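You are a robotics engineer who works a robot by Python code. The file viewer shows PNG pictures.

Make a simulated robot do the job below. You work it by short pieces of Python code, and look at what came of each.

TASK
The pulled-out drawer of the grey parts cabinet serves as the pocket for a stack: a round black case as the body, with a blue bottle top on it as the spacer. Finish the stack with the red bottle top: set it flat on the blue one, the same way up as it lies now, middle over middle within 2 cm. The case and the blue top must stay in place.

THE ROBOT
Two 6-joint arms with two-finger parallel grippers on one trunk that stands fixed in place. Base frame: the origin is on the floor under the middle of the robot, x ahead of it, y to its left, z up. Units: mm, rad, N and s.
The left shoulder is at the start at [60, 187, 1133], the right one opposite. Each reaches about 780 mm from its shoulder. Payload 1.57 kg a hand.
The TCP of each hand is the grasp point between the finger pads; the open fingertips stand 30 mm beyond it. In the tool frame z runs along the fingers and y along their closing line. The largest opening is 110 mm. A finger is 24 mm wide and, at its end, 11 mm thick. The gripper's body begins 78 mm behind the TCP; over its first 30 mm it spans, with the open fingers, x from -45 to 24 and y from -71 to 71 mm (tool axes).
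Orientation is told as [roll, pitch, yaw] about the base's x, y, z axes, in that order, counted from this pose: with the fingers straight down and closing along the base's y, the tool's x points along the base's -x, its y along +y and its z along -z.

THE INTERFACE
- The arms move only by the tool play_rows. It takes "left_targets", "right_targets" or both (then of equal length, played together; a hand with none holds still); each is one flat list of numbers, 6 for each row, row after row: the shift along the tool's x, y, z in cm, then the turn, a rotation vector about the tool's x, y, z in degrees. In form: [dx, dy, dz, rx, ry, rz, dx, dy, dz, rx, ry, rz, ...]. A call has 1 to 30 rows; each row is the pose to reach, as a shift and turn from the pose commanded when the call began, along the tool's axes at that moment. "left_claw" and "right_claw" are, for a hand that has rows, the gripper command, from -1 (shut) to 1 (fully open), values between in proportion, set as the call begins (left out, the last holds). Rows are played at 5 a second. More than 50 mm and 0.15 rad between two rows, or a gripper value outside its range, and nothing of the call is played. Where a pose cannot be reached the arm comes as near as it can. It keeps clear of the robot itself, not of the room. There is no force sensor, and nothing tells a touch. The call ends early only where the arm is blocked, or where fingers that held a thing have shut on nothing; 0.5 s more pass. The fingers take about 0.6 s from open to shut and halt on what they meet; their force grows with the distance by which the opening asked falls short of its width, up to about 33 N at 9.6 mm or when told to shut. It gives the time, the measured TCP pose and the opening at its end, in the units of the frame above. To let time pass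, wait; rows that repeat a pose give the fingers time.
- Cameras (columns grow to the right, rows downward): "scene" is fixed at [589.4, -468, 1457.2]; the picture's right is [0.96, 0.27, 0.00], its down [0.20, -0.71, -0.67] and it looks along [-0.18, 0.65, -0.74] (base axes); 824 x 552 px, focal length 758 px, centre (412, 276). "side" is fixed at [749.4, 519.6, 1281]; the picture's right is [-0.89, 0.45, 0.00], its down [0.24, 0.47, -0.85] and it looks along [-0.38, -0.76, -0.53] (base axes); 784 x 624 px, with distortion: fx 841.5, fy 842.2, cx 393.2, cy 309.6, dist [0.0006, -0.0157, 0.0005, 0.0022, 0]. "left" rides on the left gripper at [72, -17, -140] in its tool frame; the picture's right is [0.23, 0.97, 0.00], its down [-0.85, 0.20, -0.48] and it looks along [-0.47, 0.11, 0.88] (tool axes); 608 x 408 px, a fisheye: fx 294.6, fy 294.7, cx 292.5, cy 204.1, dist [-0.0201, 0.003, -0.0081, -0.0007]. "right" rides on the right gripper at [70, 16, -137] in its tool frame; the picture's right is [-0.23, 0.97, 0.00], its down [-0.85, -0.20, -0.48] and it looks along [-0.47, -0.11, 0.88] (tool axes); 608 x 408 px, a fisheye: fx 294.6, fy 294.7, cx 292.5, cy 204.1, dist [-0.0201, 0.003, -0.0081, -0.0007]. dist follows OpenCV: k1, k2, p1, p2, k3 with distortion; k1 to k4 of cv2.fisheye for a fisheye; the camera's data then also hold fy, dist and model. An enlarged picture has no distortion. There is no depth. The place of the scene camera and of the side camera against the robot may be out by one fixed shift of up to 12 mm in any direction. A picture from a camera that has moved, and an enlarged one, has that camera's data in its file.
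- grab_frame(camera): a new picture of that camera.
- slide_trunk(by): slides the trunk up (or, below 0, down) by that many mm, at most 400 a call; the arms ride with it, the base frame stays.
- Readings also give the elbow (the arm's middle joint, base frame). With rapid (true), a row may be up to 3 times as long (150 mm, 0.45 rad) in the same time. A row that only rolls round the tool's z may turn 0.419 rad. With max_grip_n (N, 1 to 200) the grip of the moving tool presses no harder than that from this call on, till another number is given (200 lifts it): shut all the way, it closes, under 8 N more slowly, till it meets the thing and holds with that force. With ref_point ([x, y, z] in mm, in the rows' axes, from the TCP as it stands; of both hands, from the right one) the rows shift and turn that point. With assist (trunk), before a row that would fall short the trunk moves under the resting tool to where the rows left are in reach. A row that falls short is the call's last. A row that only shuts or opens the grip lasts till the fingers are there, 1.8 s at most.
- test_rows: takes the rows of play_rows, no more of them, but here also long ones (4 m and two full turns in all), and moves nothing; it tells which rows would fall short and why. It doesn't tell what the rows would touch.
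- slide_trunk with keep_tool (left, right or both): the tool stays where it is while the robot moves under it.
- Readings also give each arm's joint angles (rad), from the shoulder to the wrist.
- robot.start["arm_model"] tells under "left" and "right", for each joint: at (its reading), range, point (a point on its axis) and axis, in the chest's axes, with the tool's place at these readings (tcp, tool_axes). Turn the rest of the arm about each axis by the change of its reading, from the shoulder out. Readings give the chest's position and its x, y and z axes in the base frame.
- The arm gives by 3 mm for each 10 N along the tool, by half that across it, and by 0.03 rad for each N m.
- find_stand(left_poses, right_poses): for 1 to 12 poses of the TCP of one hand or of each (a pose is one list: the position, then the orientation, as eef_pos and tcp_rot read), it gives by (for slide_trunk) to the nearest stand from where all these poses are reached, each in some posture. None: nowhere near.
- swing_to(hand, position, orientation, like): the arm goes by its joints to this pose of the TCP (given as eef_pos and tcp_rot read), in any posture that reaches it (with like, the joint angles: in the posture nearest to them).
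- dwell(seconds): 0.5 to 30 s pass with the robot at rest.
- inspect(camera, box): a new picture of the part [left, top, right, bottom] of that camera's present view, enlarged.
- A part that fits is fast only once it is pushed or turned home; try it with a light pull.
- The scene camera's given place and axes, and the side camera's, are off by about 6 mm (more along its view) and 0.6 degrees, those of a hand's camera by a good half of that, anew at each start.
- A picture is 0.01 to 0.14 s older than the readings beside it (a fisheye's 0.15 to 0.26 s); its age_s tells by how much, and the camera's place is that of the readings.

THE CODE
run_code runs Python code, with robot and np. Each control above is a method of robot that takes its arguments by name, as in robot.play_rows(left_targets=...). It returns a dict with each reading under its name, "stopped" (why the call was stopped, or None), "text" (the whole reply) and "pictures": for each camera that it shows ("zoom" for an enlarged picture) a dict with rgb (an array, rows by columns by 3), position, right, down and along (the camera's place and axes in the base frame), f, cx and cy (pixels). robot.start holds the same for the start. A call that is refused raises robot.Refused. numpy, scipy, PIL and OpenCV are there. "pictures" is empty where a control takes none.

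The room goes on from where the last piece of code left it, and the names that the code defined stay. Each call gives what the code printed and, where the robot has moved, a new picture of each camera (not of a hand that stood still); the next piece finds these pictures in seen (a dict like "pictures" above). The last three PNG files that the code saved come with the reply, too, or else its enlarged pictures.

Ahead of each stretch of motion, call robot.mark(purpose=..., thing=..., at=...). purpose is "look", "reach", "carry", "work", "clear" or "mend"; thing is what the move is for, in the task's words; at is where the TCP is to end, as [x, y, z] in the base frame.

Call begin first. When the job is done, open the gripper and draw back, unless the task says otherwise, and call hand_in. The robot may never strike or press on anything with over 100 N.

Request:
begin()

```text
The code runs in /workdir/runs/start0.
t: 0.0
left_eef_pos: [443.0, 155.3, 972.4]
left_tcp_rot: [0.001, 0.002, 0.001]
left_width: 109.9
left_joint angles: [-0.08, 0.534, 0.0, 1.775, 0.0, 0.831, 0.08]
left_elbow: [233.1, 174.6, 1361.5]
right_eef_pos: [400.0, -198.9, 1039.4]
right_tcp_rot: [-0.002, 0.003, -0.001]
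right_width: 110.2
right_joint angles: [0.037, 0.29, 0.0, 1.88, 0.0, 0.97, -0.037]
right_elbow: [172.6, -192.5, 1396.7]
trunk travel left (down, up): [-661.0, 329.0]
chest position: [2.4, 0.0, 1132.3]
chest axes: [[1.0, -0.0002, -0.0013], [0.0002, 1.0, 0.0001], [0.0013, -0.0001, 1.0]]
at 0 s; pictures: scene, right, left, side
```

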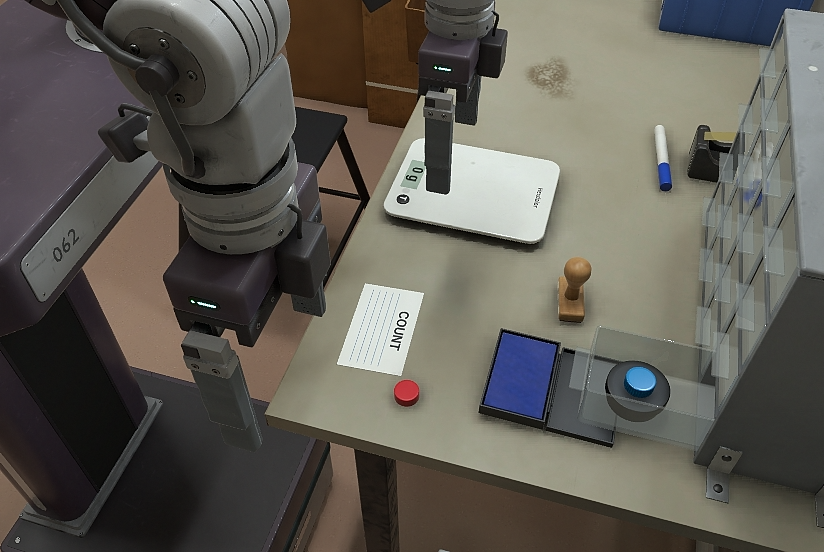

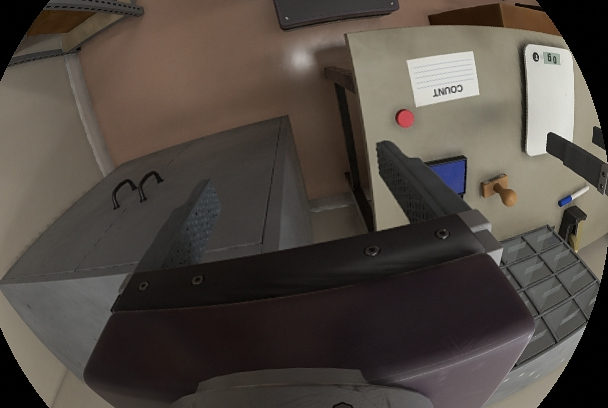

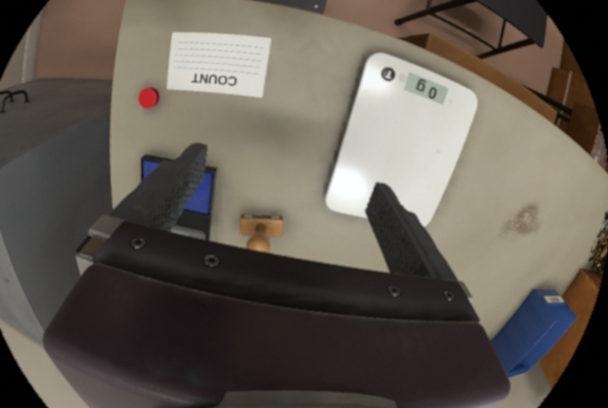

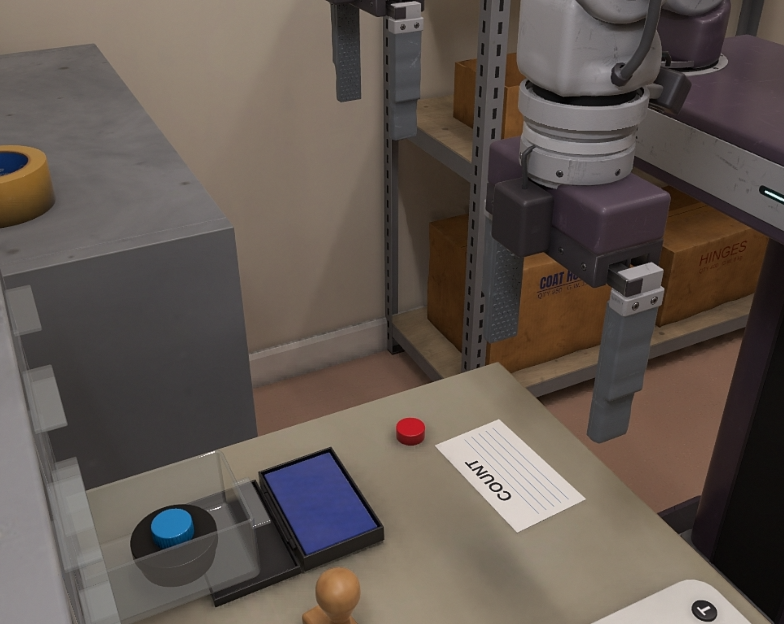

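```python
print(robot.start.keys())
for k,v in robot.start['pictures'].items():
    print(k,{a:(b if a!='rgb' else b.shape) for a,b in v.items()})
print(robot.start['arm_model'])
Z={}
Z['sc_dr']=robot.inspect(camera='scene',box=[550,300,750,460])['pictures']['zoom']
Z['si_dr']=robot.inspect(camera='side',box=[60,430,300,620])['pictures']['zoom']
Z['sc_cab']=robot.inspect(camera='scene',box=[480,0,824,552])['pictures']['zoom']
for k,v in Z.items():
    print(k,{a:(b if a!='rgb' else b.shape) for a,b in v.items()})
```

```text
dict_keys(['stopped', 'text', 't', 'left_eef_pos', 'left_tcp_rot', 'left_width', 'left_joint angles', 'left_elbow', 'right_eef_pos', 'right_tcp_rot', 'right_width', 'right_joint angles', 'right_elbow', 'trunk travel left (down, up)', 'chest position', 'chest axes', 'pictures', 'arm_model'])
scene {'position': array([ 589.4, -468. , 1457.2]), 'right': array([0.9623, 0.272 , 0.    ]), 'down': array([ 0.2017, -0.7134, -0.6711]), 'along': array([-0.1826,  0.6458, -0.7414]), 'f': 758.3, 'cx': 412.0, 'cy': 276.0, 'age_s': 0.093, 'rgb': (552, 824, 3)}
right {'position': array([ 330.6, -184. , 1175.6]), 'right': array([2.270e-01, 9.739e-01, 3.000e-04]), 'down': array([ 0.8557, -0.1997,  0.4773]), 'along': array([ 0.4649, -0.1081, -0.8787]), 'f': 294.6, 'cx': 292.5, 'cy': 204.1, 'fy': 294.7, 'dist': array([-0.0201,  0.003 , -0.0081, -0.0007]), 'model': 'fisheye', 'age_s': 0.229, 'rgb': (408, 608, 3)}
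left {'position': array([ 371.2,  138. , 1114.2]), 'right': array([-2.264e-01,  9.740e-01,  2.000e-04]), 'down': array([0.8555, 0.1988, 0.4783]), 'along': array([ 0.4658,  0.1084, -0.8782]), 'f': 294.6, 'cx': 292.5, 'cy': 204.1, 'fy': 294.7, 'dist': array([-0.0201,  0.003 , -0.0081, -0.0007]), 'model': 'fisheye', 'age_s': 0.207, 'rgb': (408, 608, 3)}
side {'position': array([ 749.4,  519.6, 1281. ]), 'right': array([-0.8939,  0.4483,  0.    ]), 'down': array([ 0.2379,  0.4744, -0.8475]), 'along': array([-0.38  , -0.7576, -0.5307]), 'f': 841.5, 'cx': 393.2, 'cy': 309.6, 'fy': 842.2, 'dist': array([ 0.0006, -0.0157,  0.0005,  0.0022,  0.    ]), 'model': 'radial', 'age_s': 0.094, 'rgb': (624, 784, 3)}
{'left': {'at': [-0.08116, 0.53459, 0.0, 1.77587, -0.00017, 0.83095, 0.08116], 'range': [[-2.25147, 2.25147], [-0.31416, 2.70526], [0.0, 0.0], [0.03491, 2.56563], [-2.86234, 2.86234], [-0.95993, 2.00713], [-3.00197, 3.00197]], 'point': [[58.7, 187.5, -99.6], [58.5, 187.5, 0.4], [102.0, 184.0, 74.2], [231.9, 173.4, 229.4], [313.6, 166.8, 200.0], [439.6, 156.5, 85.0], [439.7, 156.5, 15.0]], 'axis': [[-0.0013, 0.0001, 1.0], [0.081, 0.9967, 0.0], [0.0, 0.0, 0.0], [0.081, 0.9967, 0.0], [-0.7372, 0.0599, 0.673], [0.0811, 0.9967, 0.0001], [-0.0016, 0.0, 1.0]], 'slides': [False, False, False, False, False, False, False], 'tcp': [440.0, 156.5, -158.0], 'tool_axes': [[-1.0, 0.0001, -0.0016], [0.0001, 1.0, 0.0], [0.0016, 0.0, -1.0]]}, 'right': {'at': [0.03683, 0.2899, 0.0, 1.88024, 0.0, 0.9711, -0.03665], 'range': [[-2.25147, 2.25147], [-0.31416, 2.70526], [0.0, 0.0], [0.03491, 2.56563], [-2.86234, 2.86234], [-0.95993, 2.00713], [-3.00197, 3.00197]], 'point': [[58.7, -187.3, -99.6], [58.5, -187.2, 0.4], [82.9, -188.1, 82.6], [171.8, -191.4, 264.8], [257.0, -194.5, 247.1], [398.1, -199.8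, 150.9], [398.2, -199.8, 80.9]], 'axis': [[0.0013, -0.0001, -1.0], [0.0368, 0.9993, -0.0001], [0.0, 0.0, 0.0], [0.0368, 0.9993, -0.0001], [0.8259, -0.0305, -0.563], [0.0368, 0.9993, -0.0001], [0.0016, -0.0002, -1.0]], 'slides': [False, False, False, False, False, False, False], 'tcp': [398.5, -199.8, -92.1], 'tool_axes': [[-1.0, 0.0001, -0.0016], [0.0001, 1.0, -0.0002], [0.0016, -0.0002, -1.0]]}}
sc_dr {'position': array([ 589.4, -468. , 1457.2]), 'right': array([0.9623, 0.272 , 0.    ]), 'down': array([ 0.2017, -0.7134, -0.6711]), 'along': array([-0.1826,  0.6458, -0.7414]), 'f': 2616.1, 'cx': -409.1, 'cy': -82.8, 'age_s': 0.093, 'rgb': (552, 824, 3)}
si_dr {'position': array([ 749.4,  519.6, 1281. ]), 'right': array([-0.8939,  0.4483,  0.    ]), 'down': array([ 0.2379,  0.4744, -0.8475]), 'along': array([-0.38  , -0.7576, -0.5307]), 'f': 2733.6, 'cx': 1087.0, 'cy': -385.5, 'age_s': 0.094, 'rgb': (630, 784, 3)}
sc_cab {'position': array([ 589.4, -468. , 1457.2]), 'right': array([0.9623, 0.272 , 0.    ]), 'down': array([ 0.2017, -0.7134, -0.6711]), 'along': array([-0.1826,  0.6458, -0.7414]), 'f': 758.3, 'cx': 412.0, 'cy': 276.0, 'age_s': 0.093, 'rgb': (552, 824, 3)}
at 0 s; pictures: 002_zoom.png, 003_zoom.png, 004_zoom.png
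```

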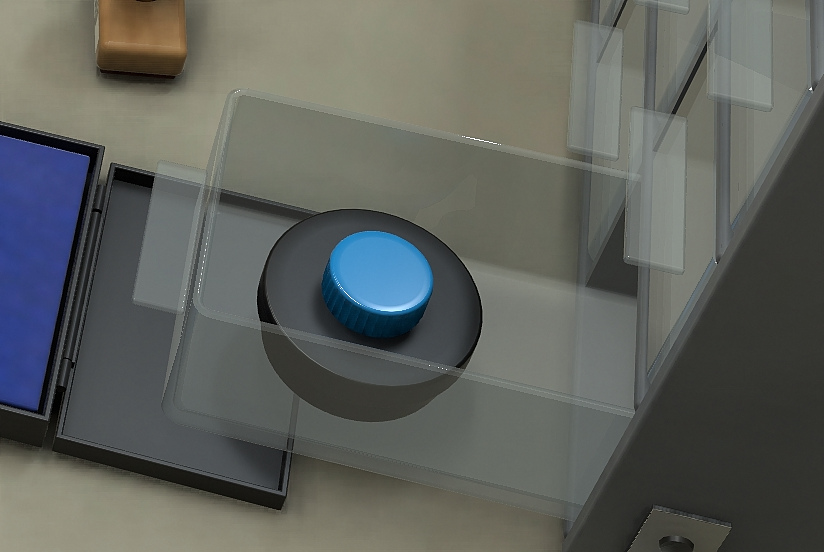

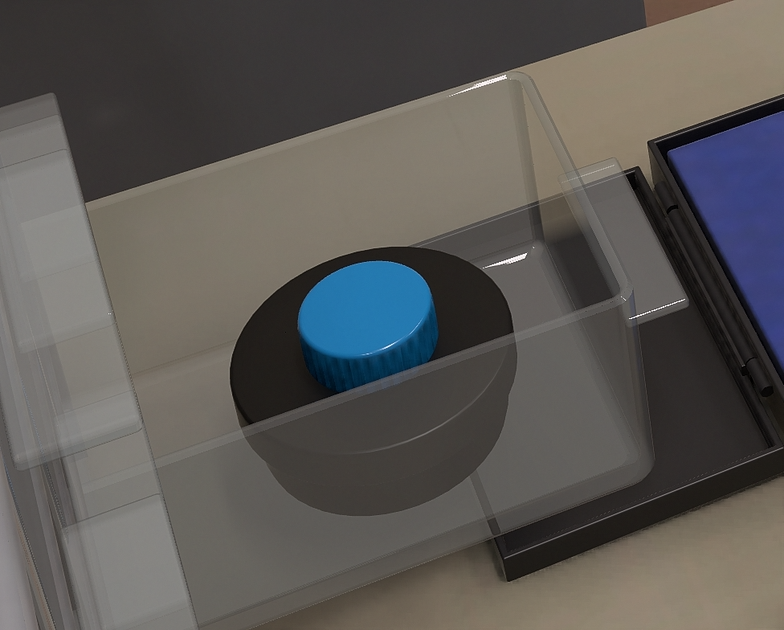

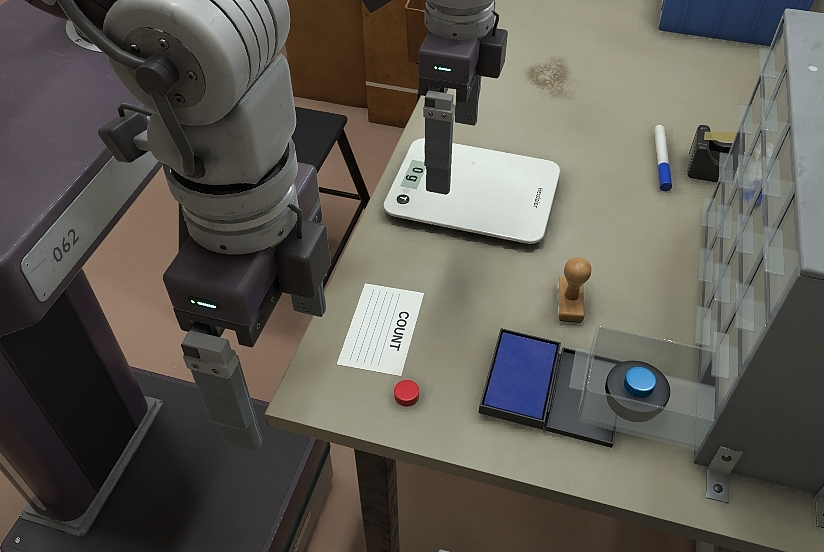

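```python
Z['sc_red']=robot.inspect(camera='scene',box=[340,350,476,440])['pictures']['zoom']
Z['si_red']=robot.inspect(camera='side',box=[345,380,475,484])['pictures']['zoom']
Z['r_red']=robot.inspect(camera='right',box=[345,40,525,160])['pictures']['zoom']
for k,v in Z.items():
    print(k,{a:(b if a!='rgb' else b.shape) for a,b in v.items()})
```

```text
sc_dr {'position': array([ 589.4, -468. , 1457.2]), 'right': array([0.9623, 0.272 , 0.    ]), 'down': array([ 0.2017, -0.7134, -0.6711]), 'along': array([-0.1826,  0.6458, -0.7414]), 'f': 2616.1, 'cx': -409.1, 'cy': -82.8, 'age_s': 0.093, 'rgb': (552, 824, 3)}
si_dr {'position': array([ 749.4,  519.6, 1281. ]), 'right': array([-0.8939,  0.4483,  0.    ]), 'down': array([ 0.2379,  0.4744, -0.8475]), 'along': array([-0.38  , -0.7576, -0.5307]), 'f': 2733.6, 'cx': 1087.0, 'cy': -385.5, 'age_s': 0.094, 'rgb': (630, 784, 3)}
sc_cab {'position': array([ 589.4, -468. , 1457.2]), 'right': array([0.9623, 0.272 , 0.    ]), 'down': array([ 0.2017, -0.7134, -0.6711]), 'along': array([-0.1826,  0.6458, -0.7414]), 'f': 758.3, 'cx': 412.0, 'cy': 276.0, 'age_s': 0.093, 'rgb': (552, 824, 3)}
sc_red {'position': array([ 589.4, -468. , 1457.2]), 'right': array([0.9623, 0.272 , 0.    ]), 'down': array([ 0.2017, -0.7134, -0.6711]), 'along': array([-0.1826,  0.6458, -0.7414]), 'f': 4594.4, 'cx': 436.2, 'cy': -445.0, 'age_s': 0.093, 'rgb': (552, 824, 3)}
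si_red {'position': array([ 749.4,  519.6, 1281. ]), 'right': array([-0.8939,  0.4483,  0.    ]), 'down': array([ 0.2379,  0.4744, -0.8475]), 'along': array([-0.38  , -0.7576, -0.5307]), 'f': 5074.4, 'cx': 290.9, 'cy': -422.4, 'age_s': 0.094, 'rgb': (630, 784, 3)}
r_red {'position': array([ 330.6, -184. , 1175.6]), 'right': array([2.270e-01, 9.739e-01, 3.000e-04]), 'down': array([ 0.8557, -0.1997,  0.4773]), 'along': array([ 0.4649, -0.1081, -0.8787]), 'f': 570.6, 'cx': -103.9, 'cy': 598.5, 'age_s': 0.229, 'rgb': (608, 608, 3)}
at 0 s; pictures: 005_zoom.png, 006_zoom.png, 007_zoom.png
```

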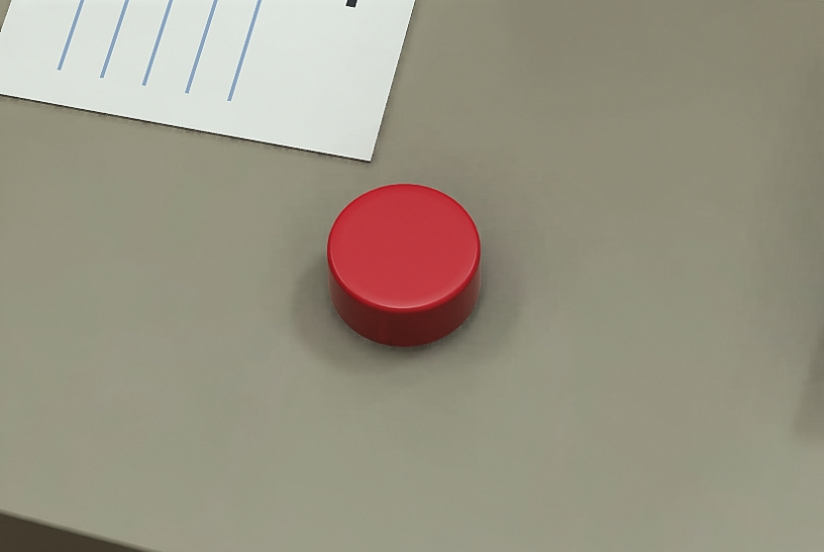

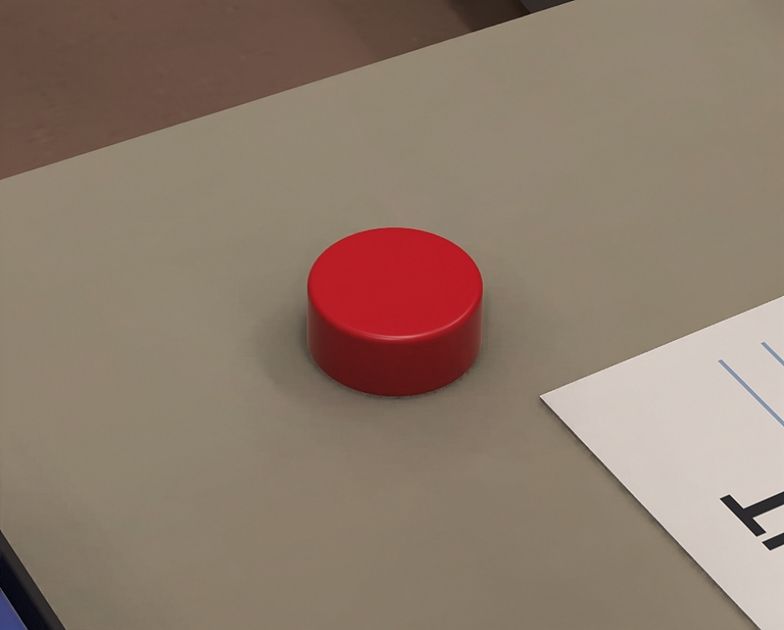

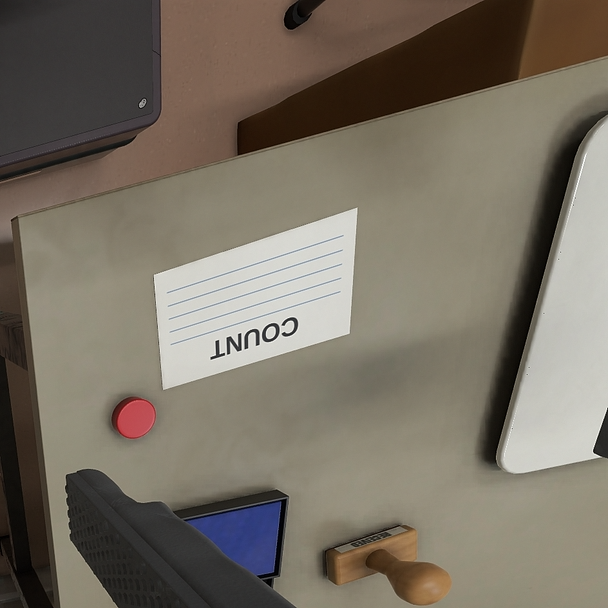

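```python
Z['l_red']=robot.inspect(camera='left',box=[110,10,290,130])['pictures']['zoom']
import cv2
def ray(p,u,v):
    if p.get('model')=='fisheye':
        K=np.array([[p['f'],0,p['cx']],[0,p['fy'],p['cy']],[0,0,1]])
        x,y=cv2.fisheye.undistortPoints(np.array([[[u,v]]],float),K,np.array(p['dist']))[0,0]
    elif p.get('model')=='radial':
        K=np.array([[p['f'],0,p['cx']],[0,p['fy'],p['cy']],[0,0,1]])
        x,y=cv2.undistortPoints(np.array([[[u,v]]],float),K,np.array(p['dist']))[0,0]
    else:
        x=(u-p['cx'])/p['f'];y=(v-p['cy'])/p.get('fy',p['f'])
    d=p['along']+x*p['right']+y*p['down']
    return np.array(p['position'],float),d/np.linalg.norm(d)
def tri(*obs):
    A=np.zeros((3,3));b=np.zeros(3);R=[ray(*o) for o in obs]
    for o,d in R:
        M=np.eye(3)-np.outer(d,d);A+=M;b+=M@o
    X=np.linalg.solve(A,b)
    return X.round(1),[round(float(np.linalg.norm(np.cross(X-o,d))),1) for o,d in R]
def atz(p,u,v,z):
    o,d=ray(p,u,v);return (o+d*(z-o[2])/d[2]).round(1)
def proj(p,X):
    d=np.array(X,float)-p['position'];c=np.array([d@p['right'],d@p['down'],d@p['along']])
    K=np.array([[p['f'],0,p['cx']],[0,p.get('fy',p['f']),p['cy']],[0,0,1]])
    if p.get('model')=='fisheye':
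        return cv2.fisheye.projectPoints(c.reshape(1,1,3),np.zeros(3),np.zeros(3),K,np.array(p['dist']))[0].ravel()
    return cv2.projectPoints(c.reshape(1,1,3),np.zeros(3),np.zeros(3),K,np.array(p.get('dist',np.zeros(5))))[0].ravel()
print('red',tri((Z['sc_red'],404,247),(Z['si_red'],395,283)))
print('red3',tri((Z['sc_red'],404,247),(Z['si_red'],395,283),(Z['r_red'],136,417)))
print('card',tri((Z['sc_red'],371,160),(Z['si_red'],540,396)),tri((Z['sc_red'],371,160),(Z['si_red'],540,396),(Z['r_red'],163,390)))
print('blue',tri((Z['sc_dr'],380,271),(Z['si_dr'],366,310)))
print('case',tri((Z['sc_dr'],372,297),(Z['si_dr'],371,350)))
print('drawer front far',tri((Z['sc_dr'],234,91),(Z['si_dr'],630,298)))
print('drawer front near',tri((Z['sc_dr'],196,312),(Z['si_dr'],522,72)))
print({a:(b if a!='rgb' else b.shape) for a,b in Z['l_red'].items()})
```

```text
red (array([458. , -25.7, 762.8]), [0.4, 0.4])
red3 (array([453.7, -30. , 757.5]), [7.7, 1.4, 7.8])
card (array([444.7,  -2.3, 752.4]), [0.6, 0.6]) (array([440.9,  -6.7, 747.4]), [7.4, 0.7, 7.4])
blue (array([695.7,  31.6, 798.8]), [0.4, 0.4])
case (array([696.3,  31.3, 785.4]), [0.4, 0.4])
drawer front far (array([643.4,  73.8, 817.4]), [0.8, 0.8])
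drawer front near (array([642.6, -11.7, 817.5]), [0.3, 0.3])
{'position': array([ 371.2,  138. , 1114.2]), 'right': array([-2.264e-01,  9.740e-01,  2.000e-04]), 'down': array([0.8555, 0.1988, 0.4783]), 'along': array([ 0.4658,  0.1084, -0.8782]), 'f': 678.3, 'cx': 613.7, 'cy': 717.4, 'age_s': 0.207, 'rgb': (608, 608, 3)}
at 0 s; pictures: 008_zoom.png
```

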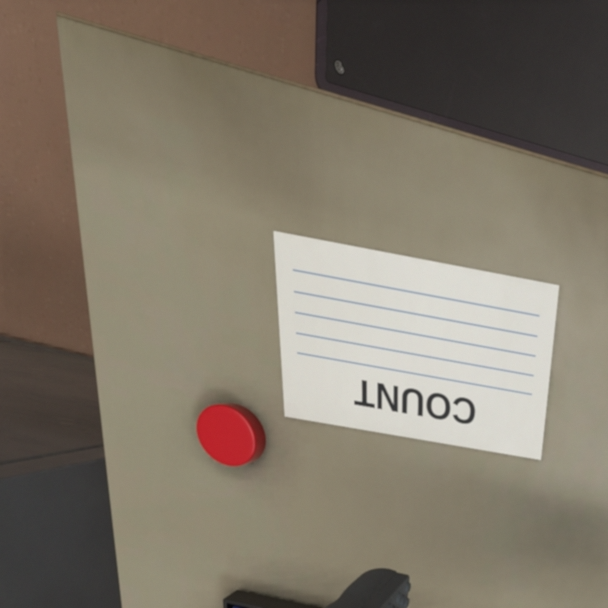

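```python
print('red hands',tri((Z['l_red'],227,435),(Z['r_red'],136,417)))
for n,l,r in [('c1',(285,416),(163,390)),('c2',(274,231),(154,273)),('c3',(559,285),(358,207)),('c4',(541,460),(350,334)),('tab',(57,16),(18,217))]:
    print(n,tri((Z['l_red'],*l),(Z['r_red'],*r)))
Z['sc_rf']=robot.inspect(camera='scene',box=[150,300,350,460])['pictures']['zoom']
Z['sc_lf']=robot.inspect(camera='scene',box=[370,80,550,200])['pictures']['zoom']
Z['si_lf']=robot.inspect(camera='side',box=[450,280,690,470])['pictures']['zoom']
```

```text
red hands (array([448.5, -36.4, 758.9]), [1.4, 1.4])
c1 (array([436.1, -13.4, 748.4]), [0.6, 0.6])
c2 (array([360.5, -18.4, 748.1]), [0.4, 0.4])
c3 (array([352.3, 107.8, 745.2]), [0.2, 0.2])
c4 (array([428.4, 113.2, 745.2]), [0.4, 0.4])
tab (array([ 309.4, -100.7,  748.6]), [0.3, 0.3])
at 0 s; pictures: 009_zoom.png, 010_zoom.png, 011_zoom.png
```

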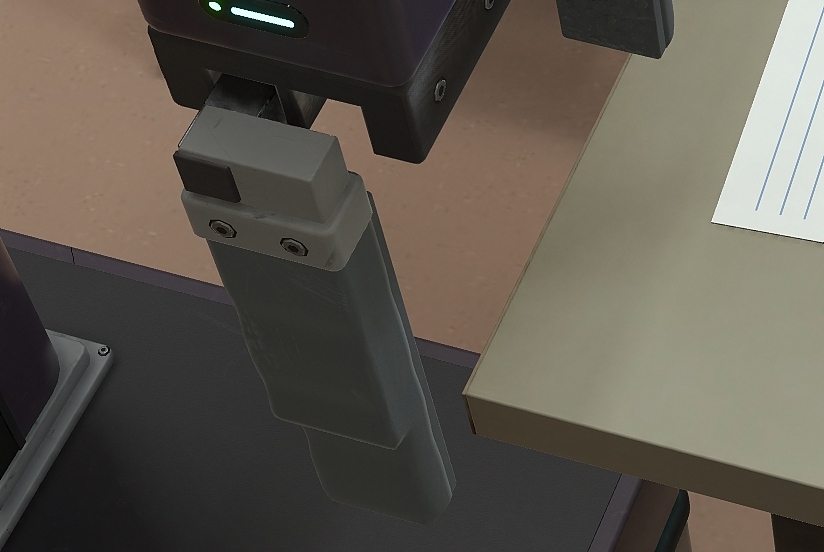

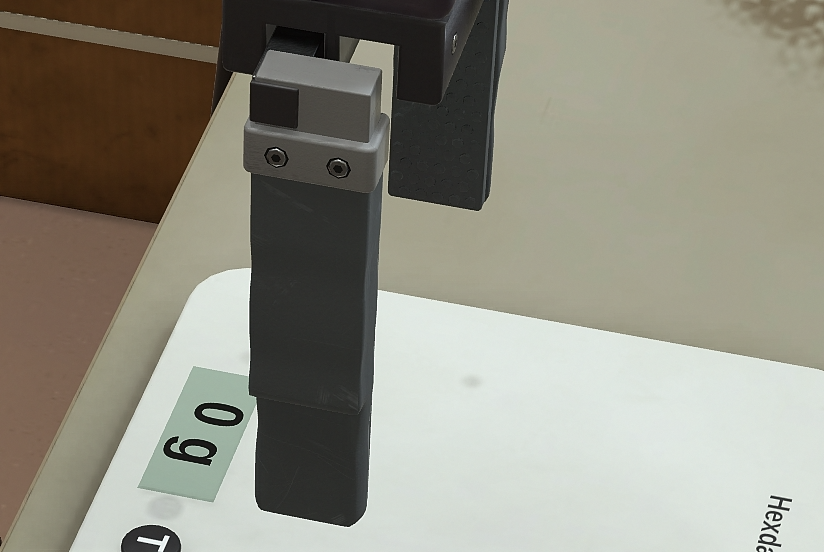

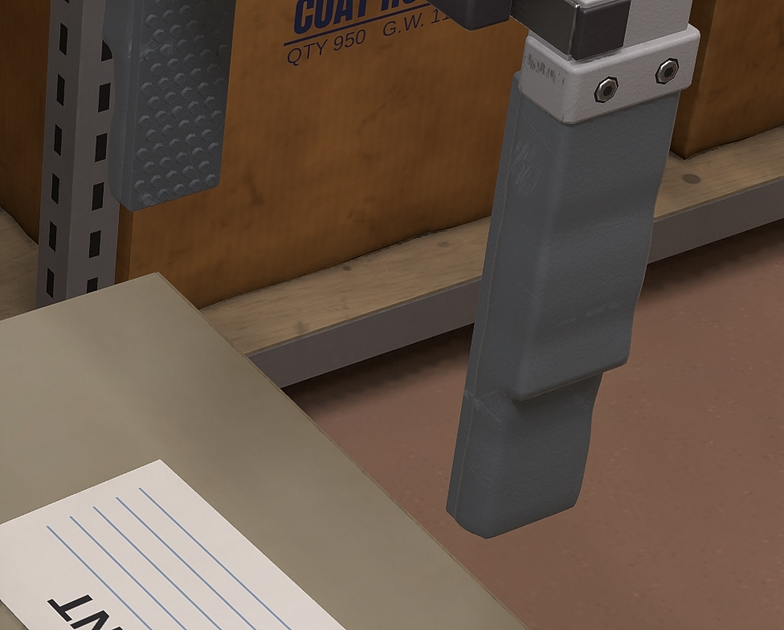

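```python
Z['si_rf']=robot.inspect(camera='side',box=[290,10,470,150])['pictures']['zoom']
Z['sc_card']=robot.inspect(camera='scene',box=[250,270,500,430])['pictures']['zoom']
Z['si_card']=robot.inspect(camera='side',box=[380,350,620,540])['pictures']['zoom']
```

```text
at 0 s; pictures: 012_zoom.png, 013_zoom.png, 014_zoom.png
```

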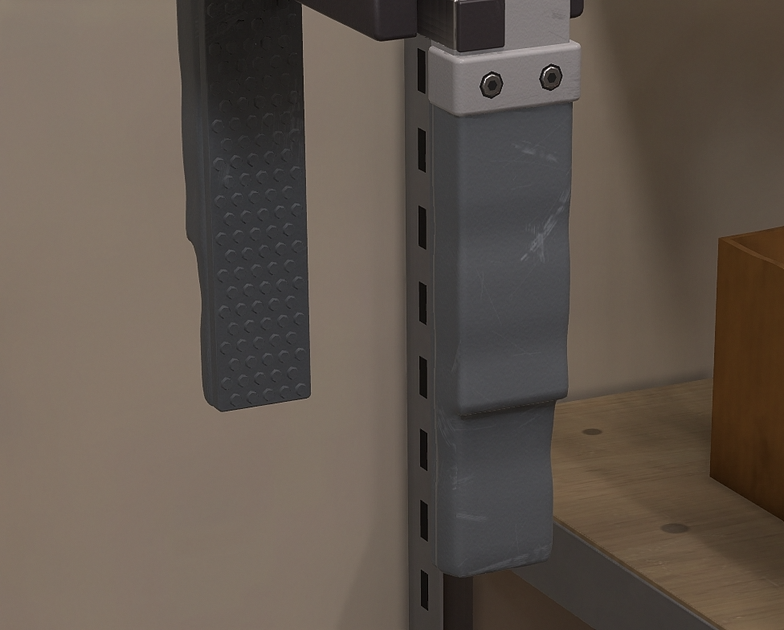

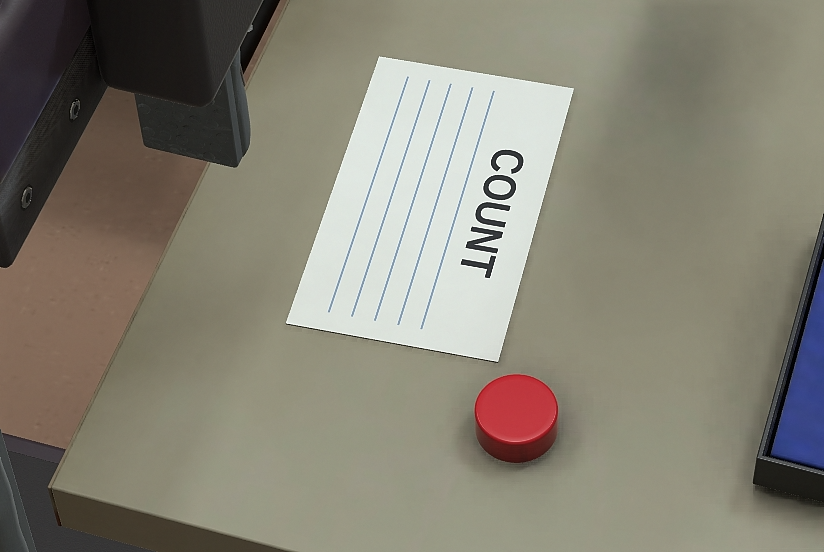

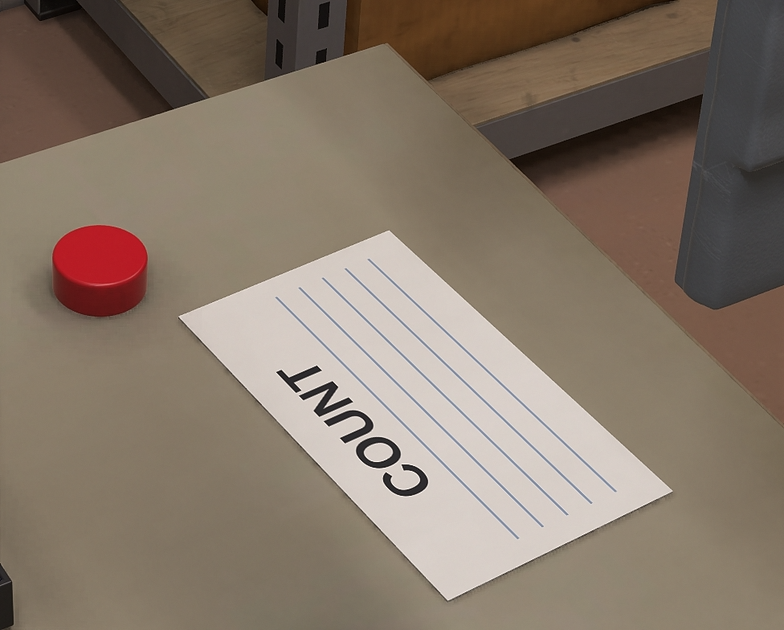

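```python
from scipy.spatial.transform import Rotation as Rot
from scipy.optimize import least_squares
R0=np.diag([-1.,1,-1])
def Rtool(rpy): return Rot.from_euler('xyz',rpy).as_matrix()@R0
S=robot.start
def tp(st,h,v): return np.array(st[h+'_eef_pos'])+Rtool(st[h+'_tcp_rot'])@np.array(v,float)
known=[('sc_lf',(435.5,203),tp(S,'left',[0,55,30])),('si_lf',(176,198.5),tp(S,'left',[0,-55,30])),
       ('si_rf',(265.5,404.5),tp(S,'right',[0,-55,30])),('sc_rf',(611,48.5),tp(S,'right',[0,55,30])),
       ('sc_lf',(305,519),tp(S,'left',[0,-65,30])),('si_lf',(531,523),tp(S,'left',[0,65,30])),
       ('si_rf',(501,570),tp(S,'right',[0,65,30])),('sc_rf',(379,513),tp(S,'right',[0,-65,30]))]
for k,uv,X in known:
    o,d=ray(Z[k],*uv); print(k,(X-(o+d*((X-o)@d))).round(1))
pts={'c1':[('l_red',285,416),('r_red',163,390),('sc_card',498,361),('si_card',179,317)],
'c2':[('l_red',274,231),('r_red',154,273),('sc_card',286,323),('si_card',389,231)],
'c3':[('l_red',559,285),('r_red',358,207),('sc_card',379,57),('si_card',672,491)],
'c4':[('l_red',541,460),('r_red',350,334),('sc_card',574,88),('si_card',448,600)],
'red':[('l_red',227,435),('r_red',136,417),('sc_red',404,247),('si_red',395,283)],
'blue':[('sc_dr',380,271),('si_dr',366,310)],
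'case':[('sc_dr',372,297),('si_dr',371,350)],
'dfl':[('sc_dr',234,91),('si_dr',630,298)],
'dfr':[('sc_dr',196,312),('si_dr',522,72)]}
cams=['sc','si','l','r']
def corr(p,c,x):
    i=cams.index(c);t=x[6*i:6*i+3];w=x[6*i+3:6*i+6]
    B=np.array([p['right'],p['down'],p['along']]).T
    B2=B@Rot.from_rotvec(np.radians(w)).as_matrix()
    q=dict(p);q['position']=p['position']+B@t+(x[24:27] if i<2 else 0)
    q['right'],q['down'],q['along']=B2.T
    return q
def solve():
    names=list(pts)
    def res(x):
        r=[];C={}
        def cam(k):
            if k not in C: C[k]=corr(Z[k],k.split('_')[0],x)
            return C[k]
        def e(k,uv,X,s):
            o,d=ray(cam(k),*uv);r.extend(np.cross(X-o,d)/s)
        for k,uv,X in known: e(k,uv,X,1.0)
        P=dict(zip(names,x[27:].reshape(-1,3)))
        for n in names:
            for k,u,v in pts[n]: e(k,(u,v),P[n],0.5)
        zs=np.array([P[c][2] for c in ['c1','c2','c3','c4']]);r.extend((zs-zs.mean())/0.2)
        for i in range(4):
            s=1 if i<2 else .6
            r.extend(x[6*i:6*i+3]/(np.array([3,3,5])*s));r.extend(x[6*i+3:6*i+6]/(0.35*s))
        r.extend(x[24:27]/6)
        return np.array(r)
    x0=np.r_[np.zeros(27),np.concatenate([tri(*[(Z[k],u,v) for k,u,v in pts[n]])[0] for n in names])]
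    s=least_squares(res,x0)
    sd=np.sqrt(np.diag(np.linalg.inv(s.jac.T@s.jac)))
    print('cost',s.cost);print(s.x[:24].reshape(4,6).round(2),s.x[24:27].round(1))
    P=dict(zip(names,s.x[27:].reshape(-1,3)))
    for n,d in zip(names,sd[27:].reshape(-1,3)): print(n,P[n].round(1),d.round(1))
    return s.x[:27],P
XC,P=solve()
def C(k): return corr(Z[k],k.split('_')[0],XC)
Z['sc_cab']=robot.inspect(camera='scene',box=[640,220,824,480])['pictures']['zoom']
Z['sc_cab2']=robot.inspect(camera='scene',box=[640,0,824,290])['pictures']['zoom']
Z['si_cab']=robot.inspect(camera='side',box=[0,250,300,624])['pictures']['zoom']
```

```text
sc_lf [-15.   -4.3  -1.9]
si_lf [-6.1 -0.4  5.8]
si_rf [-9.3  2.2  5.2]
sc_rf [-13.2  -6.9   0.1]
sc_lf [-13.2  -4.6  -1.6]
si_lf [-5.4 -2.3  6.7]
si_rf [-8.6  2.1  5.6]
sc_rf [-11.7  -7.6   1.1]
cost 10.982005867472683
[[-1.47 -0.64 -1.79 -0.09 -0.21 -0.16]
 [ 0.32 -0.01  4.16  0.19  0.1   0.3 ]
 [ 0.95 -1.38 -1.46  0.13  0.02  0.14]
 [ 0.42  0.62 -5.55  0.09  0.22  0.01]] [-9.1 -5.4  0.5]
c1 [432.5 -10.7 753.6] [0.8 0.7 1.2]
c2 [357.6 -15.6 753.5] [0.9 0.7 1.3]
c3 [349.6 109.2 753.5] [0.9 0.8 1.3]
c4 [424.5 114.5 753.5] [0.8 0.8 1.2]
red [445.4 -33.8 763.9] [0.8 0.7 1.2]
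blue [683.2  23.5 801.3] [1.2 1.  1.2]
case [683.8  23.2 788. ] [1.2 1.  1.3]
dfl [631.   65.6 819.3] [1.  0.9 1.1]
dfr [630.2 -19.7 819.7] [1.  0.9 1.1]
at 0 s; pictures: 015_zoom.png, 016_zoom.png, 017_zoom.png
```

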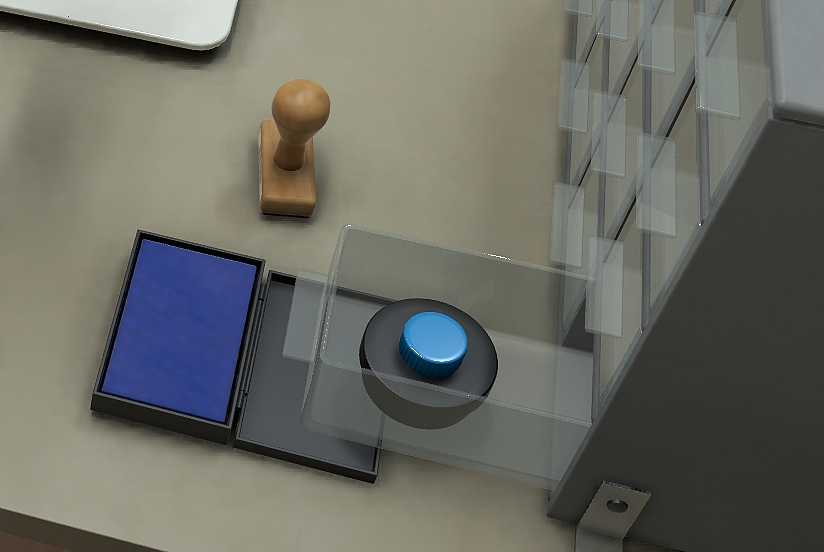

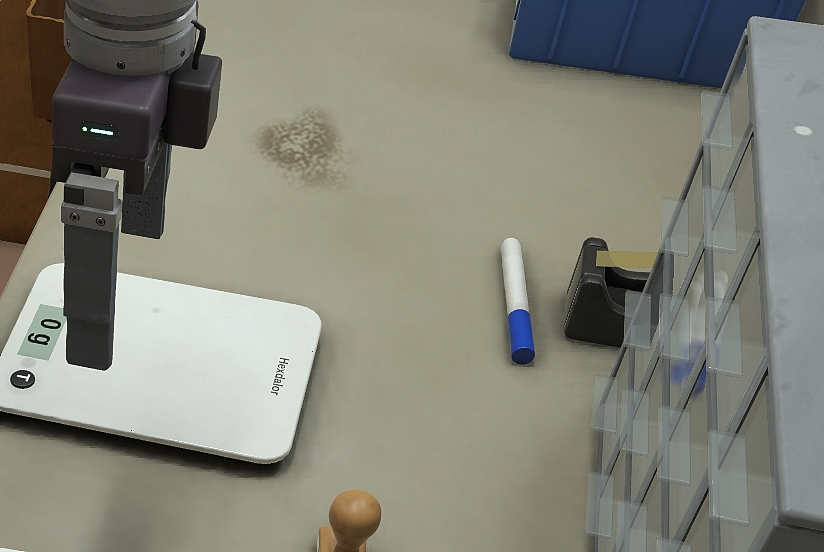

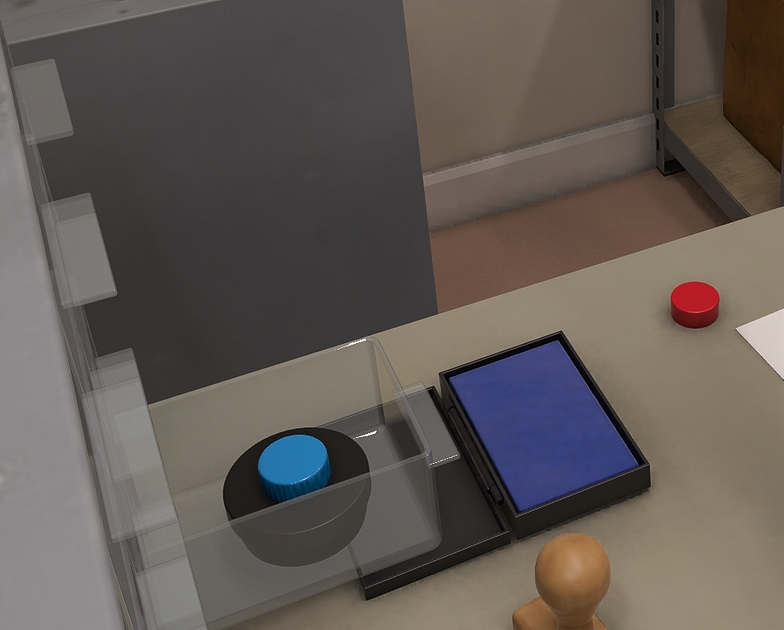

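```python
def aty(p,u,v,y):
    o,d=ray(p,u,v);return (o+d*(y-o[1])/d[1]).round(1)
print('rim near@cab',atz(C('sc_dr'),634,414,819.5),'rim far@cab',atz(C('sc_dr'),640,178,819.5))
print('rim side',atz(C('si_dr'),88,203,819.5),atz(C('si_dr'),157,462,819.5))
print('cab foot',atz(C('sc_cab'),549,516,753))
print('cab top',aty(C('sc_cab'),772,108,-26))
print('handle open', tri((C('sc_dr'),133,302),(C('si_dr'),615,157)),tri((C('sc_dr'),158,161),(C('si_dr'),688,301)))
print('handle2',aty(C('sc_dr'),625,262,0),aty(C('sc_dr'),683,272,0))
print('handle3',aty(C('sc_cab'),638,230,0),'handle4',aty(C('sc_cab'),698,110,0))
print('stamp',tri((C('sc_cab'),301,106),(C('si_cab'),573,570)))
from PIL import Image
from scipy.spatial import ConvexHull
def contour(k,col):
    im=Z[k]['rgb'].astype(int);r,g,b=im[...,0],im[...,1],im[...,2]
    m=((r>1.8*g)&(r>1.6*b)&(r>40)) if col=='red' else ((b>r+25)&(g>r+15)&(g>0.5*b))
    m=cv2.morphologyEx(m.astype(np.uint8),cv2.MORPH_CLOSE,np.ones((3,3)))
    c=max(cv2.findContours(m,cv2.RETR_EXTERNAL,cv2.CHAIN_APPROX_NONE)[0],key=cv2.contourArea)
    return c[:,0].astype(float)
def projn(p,X):
    d=X-p['position'];return np.c_[p['cx']+p['f']*(d@p['right'])/(d@p['along']),p['cy']+p['f']*(d@p['down'])/(d@p['along'])]
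th=np.linspace(0,2*np.pi,120,endpoint=False)
def cyl(x,y,zt,r,h,b=1.0):
    return np.concatenate([np.c_[x+rr*np.cos(th),y+rr*np.sin(th),np.full_like(th,z)] for rr,z in [(r-b,zt),(r-.3*b,zt-.3*b),(r,zt-b),(r,zt-h)]])
def fitcyl(keys,col,x0):
    cs={k:contour(k,col) for k in keys};cam={k:C(k) for k in keys}
    def res(x):
        r=[]
        for k in keys:
            H=ConvexHull(projn(cam[k],cyl(*x))).equations
            r.append((cs[k]@H[:,:2].T+H[:,2]).max(1)+0.5)
        return np.concatenate(r)
    s=least_squares(res,x0,loss='soft_l1');return s.x.round(1),np.std(s.fun).round(2)
print(fitcyl(['sc_red','si_red'],'red',[*P['red'],15,12]))
print(fitcyl(['sc_dr','si_dr'],'blue',[*P['blue'],15,12]))
Z['a']=robot.inspect(camera='scene',box=[60,60,380,340])['pictures']['zoom']
Z['b']=robot.inspect(camera='side',box=[440,0,784,330])['pictures']['zoom']
```

```text
rim near@cab [752.8 -19.7 819.5] rim far@cab [753.   65.6 819.5]
rim side [735.5 -21.8 819.5] [736.   65.  819.5]
cab foot [752.3 -30.6 753. ]
cab top [ 751.7  -26.  1040.1]
handle open (array([613.2,  -4.7, 796.3]), [0.1, 0.1]) (array([613.4,  50.4, 796.1]), [0.1, 0.1])
handle2 [738.3   0.  860.9] [753.3   0.  862.1]
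handle3 [738.5   0.  934.1] handle4 [ 738.     0.  1007.5]
stamp (array([598.6, 147.5, 813.4]), [0.2, 0.2])
(array([445.7, -34. , 765.1,  13.5,  12.4]), np.float64(1.68))
(array([683.4,  22.8, 802.1,  15.6,  11.1]), np.float64(1.99))
at 0 s; pictures: 018_zoom.png, 019_zoom.png
```

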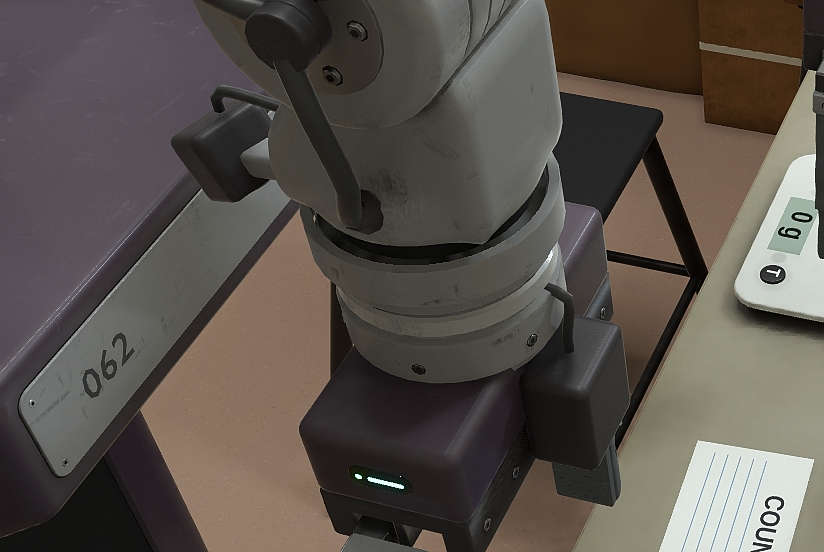

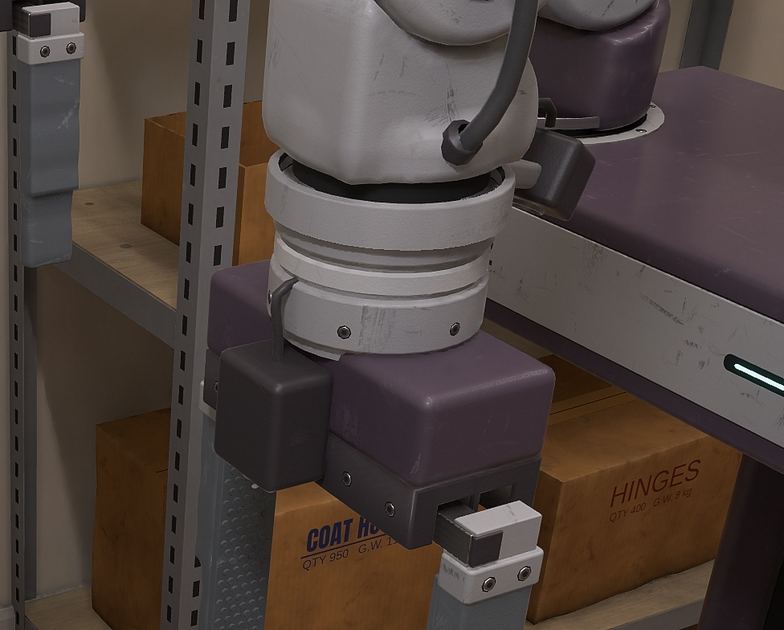

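```python
SH=np.array([61.0,187.5])
RED=np.array([445.6,-33.9]);BLUE=np.array([683.3,23.1]);ZT=753.0;ZB=801.8
def az(p): return np.arctan2(p[1]-SH[1],p[0]-SH[0])
def Rof(a,t,roll=0): return (Rot.from_euler('z',a)*Rot.from_euler('y',-t)*Rot.from_euler('z',roll)).as_matrix()@R0
def rpy(R): return Rot.from_matrix(R@R0).as_euler('xyz')
T=np.radians(30)
cmd=[np.array(S['left_eef_pos'],float),Rtool([0,0,0])]
def rows(poses,c=None):
    p0,Rc=c or cmd;out=[]
    for p,R in poses:
        out+=list(Rc.T@(p-p0)/10)+list(np.degrees(Rot.from_matrix(Rc.T@R).as_rotvec()))
    return [float(v) for v in out]
def ease(n):
    s=np.arange(1,n+1)/n;return s*s*(3-2*s)
def bez(ps,s):
    ps=[np.array(p,float) for p in ps]
    while len(ps)>1: ps=[a+(b-a)*s for a,b in zip(ps,ps[1:])]
    return ps[0]
aR=az(RED);uR=np.array([np.cos(aR),np.sin(aR)])
G=np.r_[RED-7.6*uR,ZT+34];PRE=G+[0,0,40]
a0=az(cmd[0])
path1=[]
for s in ease(14):
    p=bez([cmd[0],PRE+[0,25,70],PRE],s);path1.append((p,Rof(az(p),T*s,-a0*(1-s))))
PL=np.r_[BLUE-[7.6,0],ZB+34]
print(G,PL,np.degrees(aR))
print(robot.test_rows(left_targets=rows(path1+[(G,Rof(aR,T))]))['text'])
def carry(G,end,n=16):
    out=[]
    for s in ease(n):
        p=bez([G,G+[0,0,100],end+[-110,-25,10],end],s);w=np.clip((s-.55)/.45,0,1);w=w*w*(3-2*w)
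        out.append((p,Rof(az(p)*(1-w),T)))
    return out
path2=carry(G,PL+[0,0,40])
r=robot.test_rows(left_targets=rows(path1[1::2]+[(G,Rof(aR,T))]+path2+[(PL,Rof(0,T))]));print(r)
print(robot.find_stand(left_poses=[[*map(float,G),*map(float,rpy(Rof(aR,T)))],[*map(float,PL),*map(float,rpy(Rof(0,T)))]])['text'])
for p,R in path2: print(p.round(0),np.degrees(rpy(R)).round(1))
```

```text
[439.01340006 -30.10833794 787.        ] [675.7  23.1 835.8] -29.927443115936224
every row is in reach
{'stopped': None, 'text': 'every row is in reach', 'every row is in reach': '', 'pictures': {}}
by: None
[439. -30. 790.] [  0.  -30.  -29.9]
[440. -30. 799.] [ -0.  -30.  -29.9]
[442. -29. 812.] [ -0.  -30.  -29.6]
[448. -28. 827.] [  0.  -30.  -29.1]
[458. -26. 841.] [ -0.  -30.  -28.3]
[473. -23. 854.] [  0. -30. -27.]
[492. -18. 865.] [ -0.  -30.  -25.5]
[516. -13. 873.] [ -0.  -30.  -23.8]
[543.  -7. 877.] [  0.  -30.  -21.4]
[571.  -1. 880.] [  0. -30. -16.]
[598.   6. 880.] [  0.  -30.   -9.8]
[623.  11. 879.] [ -0.  -30.   -4.8]
[645.  16. 878.] [ -0.  -30.   -1.8]
[661.  20. 877.] [  0.  -30.   -0.4]
[672.  22. 876.] [  0. -30.  -0.]
[676.  23. 876.] [  0. -30.   0.]
at 0 s; pictures: scene, side
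```

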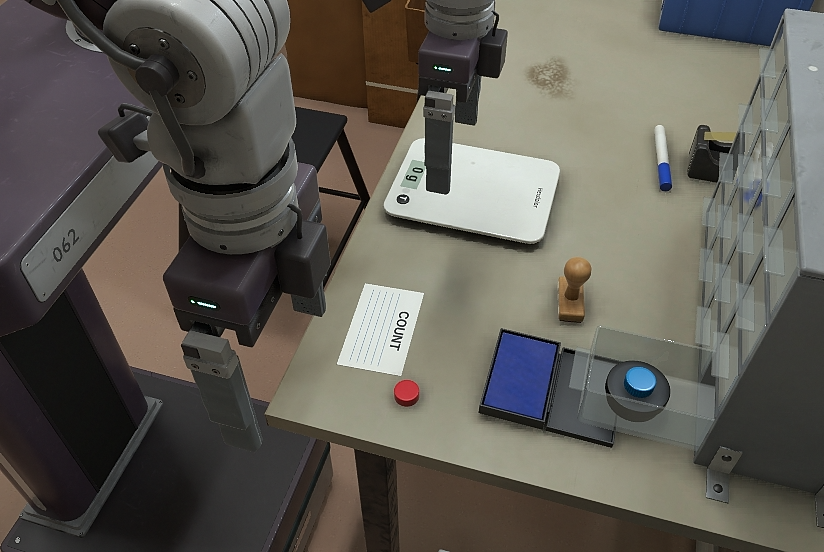

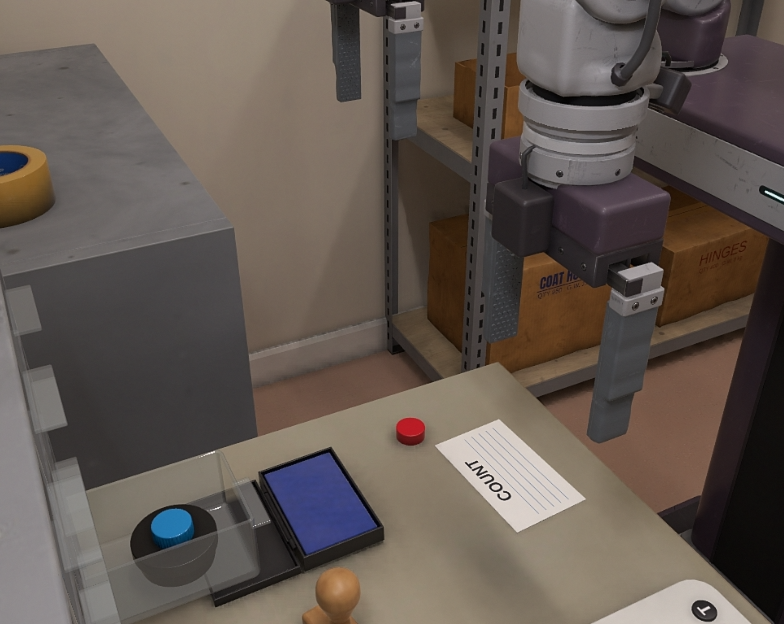

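```python
M=S['arm_model']['left']
def fk(q):
    R=np.eye(3);t=np.zeros(3);js=[]
    for i in range(7):
        a=np.array(M['axis'][i]);p=np.array(M['point'][i]);js.append(R@p+t)
        Ri=Rot.from_rotvec(a*(q[i]-M['at'][i])).as_matrix()
        t=t+R@(p-Ri@p);R=R@Ri
    A=np.array(S['chest axes']).T;c=np.array(S['chest position'])
    return c+A@(R@np.array(M['tcp'])+t),A@R@np.array(M['tool_axes']).T,[c+A@j for j in js]
def ik(p,R,q0):
    def res(q):
        pp,RR,_=fk(q);return np.r_[pp-p,200*Rot.from_matrix(RR.T@R).as_rotvec(),1.0*(q-q0)]
    s=least_squares(res,q0);return s.x,np.linalg.norm(s.fun[:6])
q=np.array(M['at'])
for p,R in path1+[(G,Rof(aR,T))]+path2+[(PL,Rof(0,T))]:
    q,e=ik(p,R,q);print(p.round(0),q.round(2),round(e,1),fk(q)[2][5].round(0))
def fs(p,R): return robot.find_stand(left_poses=[[*map(float,p),*map(float,rpy(R))]])['text']
for t in [25,30,33,36,40]:
    tt=np.radians(t);print(t,fs(G,Rof(aR,tt)),fs(PL,Rof(0,tt)),fs(PL,Rof(az(PL),tt)))
```

```text
[443. 151. 970.] [-0.1   0.54  0.    1.78 -0.    0.81  0.08] 0.0 [ 441.  151. 1213.]
[443. 138. 964.] [-0.13  0.54 -0.    1.81  0.    0.76  0.08] 0.0 [ 436.  139. 1207.]
[442. 119. 955.] [-0.18  0.55 -0.    1.85  0.    0.68  0.07] 0.0 [ 427.  122. 1197.]
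[442.  97. 943.] [-0.23  0.56 -0.    1.89  0.    0.59  0.07] 0.0 [ 417.  103. 1184.]
[441.  73. 929.] [-0.29  0.58 -0.    1.93  0.    0.48  0.06] 0.0 [ 406.   84. 1169.]
[440.  50. 914.] [-0.35  0.61 -0.    1.97  0.    0.35  0.05] 0.0 [ 394.   67. 1152.]
[440.  29. 898.] [-0.4   0.65 -0.    2.    0.    0.23  0.04] 0.0 [ 382.   53. 1133.]
[440.  11. 883.] [-0.44  0.7  -0.    2.02  0.    0.1   0.03] 0.0 [ 371.   43. 1114.]
[439.  -4. 868.] [-0.47  0.75 -0.    2.05 -0.   -0.02  0.03] 0.0 [ 361.   36. 1095.]
[439. -15. 855.] [-0.49  0.8  -0.    2.06 -0.   -0.14  0.02] 0.0 [ 352.   32. 1077.]
[439. -22. 844.] [-0.51  0.84 -0.    2.07 -0.   -0.23  0.01] 0.0 [ 344.   30. 1061.]
[439. -27. 835.] [-0.52  0.88 -0.    2.08 -0.   -0.31  0.  ] 0.0 [ 339.   30. 1049.]
[439. -29. 829.] [-0.52  0.9  -0.    2.09 -0.   -0.36  0.  ] 0.0 [ 335.   30. 1040.]
[439. -30. 827.] [-0.52  0.91 -0.    2.09 -0.   -0.38  0.  ] 0.0 [ 334.   31. 1037.]
[439. -30. 787.] [-0.52  1.05 -0.    2.02 -0.   -0.46  0.  ] 0.0 [334.  31. 997.]
[439. -30. 790.] [-0.52  1.04 -0.    2.03 -0.   -0.45  0.  ] 0.0 [ 334.   31. 1001.]
[440. -30. 799.] [-0.52  1.01 -0.    2.04 -0.   -0.43  0.  ] 0.0 [ 334.   31. 1010.]
[442. -29. 812.] [-0.52  0.96 -0.    2.06 -0.   -0.4   0.  ] 0.0 [ 337.   31. 1023.]
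[448. -28. 827.] [-0.51  0.92  0.    2.06 -0.   -0.36  0.  ] 0.0 [ 342.   31. 1037.]
[458. -26. 841.] [-0.49  0.88  0.    2.04 -0.   -0.3   0.  ] 0.0 [ 351.   32. 1052.]
[473. -23. 854.] [-0.47  0.85 -0.    2.   -0.   -0.23  0.  ] 0.0 [ 364.   33. 1065.]
[492. -18. 865.] [-0.44  0.84 -0.    1.93 -0.   -0.16  0.  ] 0.0 [ 383.   34. 1075.]
[516. -13. 873.] [-0.41  0.85 -0.    1.84 -0.   -0.08  0.  ] 0.0 [ 405.   36. 1083.]
[543.  -7. 877.] [-0.38  0.88 -0.    1.72 -0.35  0.01  0.36] 0.5 [ 430.   38. 1088.]
[571.  -1. 880.] [-0.37  0.93 -0.    1.59 -0.46  0.11  0.54] 0.0 [ 454.   33. 1090.]
[598.   6. 880.] [-0.37  1.   -0.    1.43 -0.47  0.22  0.63] 0.0 [ 479.   26. 1091.]
[623.  11. 879.] [-0.36  1.07 -0.    1.26 -0.43  0.33  0.65] 0.0 [ 502.   22. 1090.]
[645.  16. 878.] [-0.35  1.15 -0.    1.09 -0.39  0.43  0.63] 0.0 [ 523.   20. 1089.]
[661.  20. 877.] [-0.33  1.22 -0.    0.94 -0.34  0.51  0.59] 0.0 [ 540.   21. 1087.]
[672.  22. 876.] [-0.33  1.27 -0.    0.83 -0.3   0.56  0.54] 0.0 [ 550.   22. 1087.]
[676.  23. 876.] [-0.32  1.29 -0.    0.78 -0.29  0.58  0.53] 0.0 [ 554.   23. 1086.]
[676.  23. 836.] [-0.32  1.4  -0.    0.71 -0.31  0.55  0.54] 0.0 [ 554.   23. 1046.]
25 by: 0.0 by: None by: None
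30 by: 0.0 by: None by: None
33 by: 0.0 by: -100.0 by: -100.0
36 by: 0.0 by: -100.0 by: -100.0
40 by: 0.0 by: -100.0 by: -100.0
at 0 s; pictures: scene, side
```

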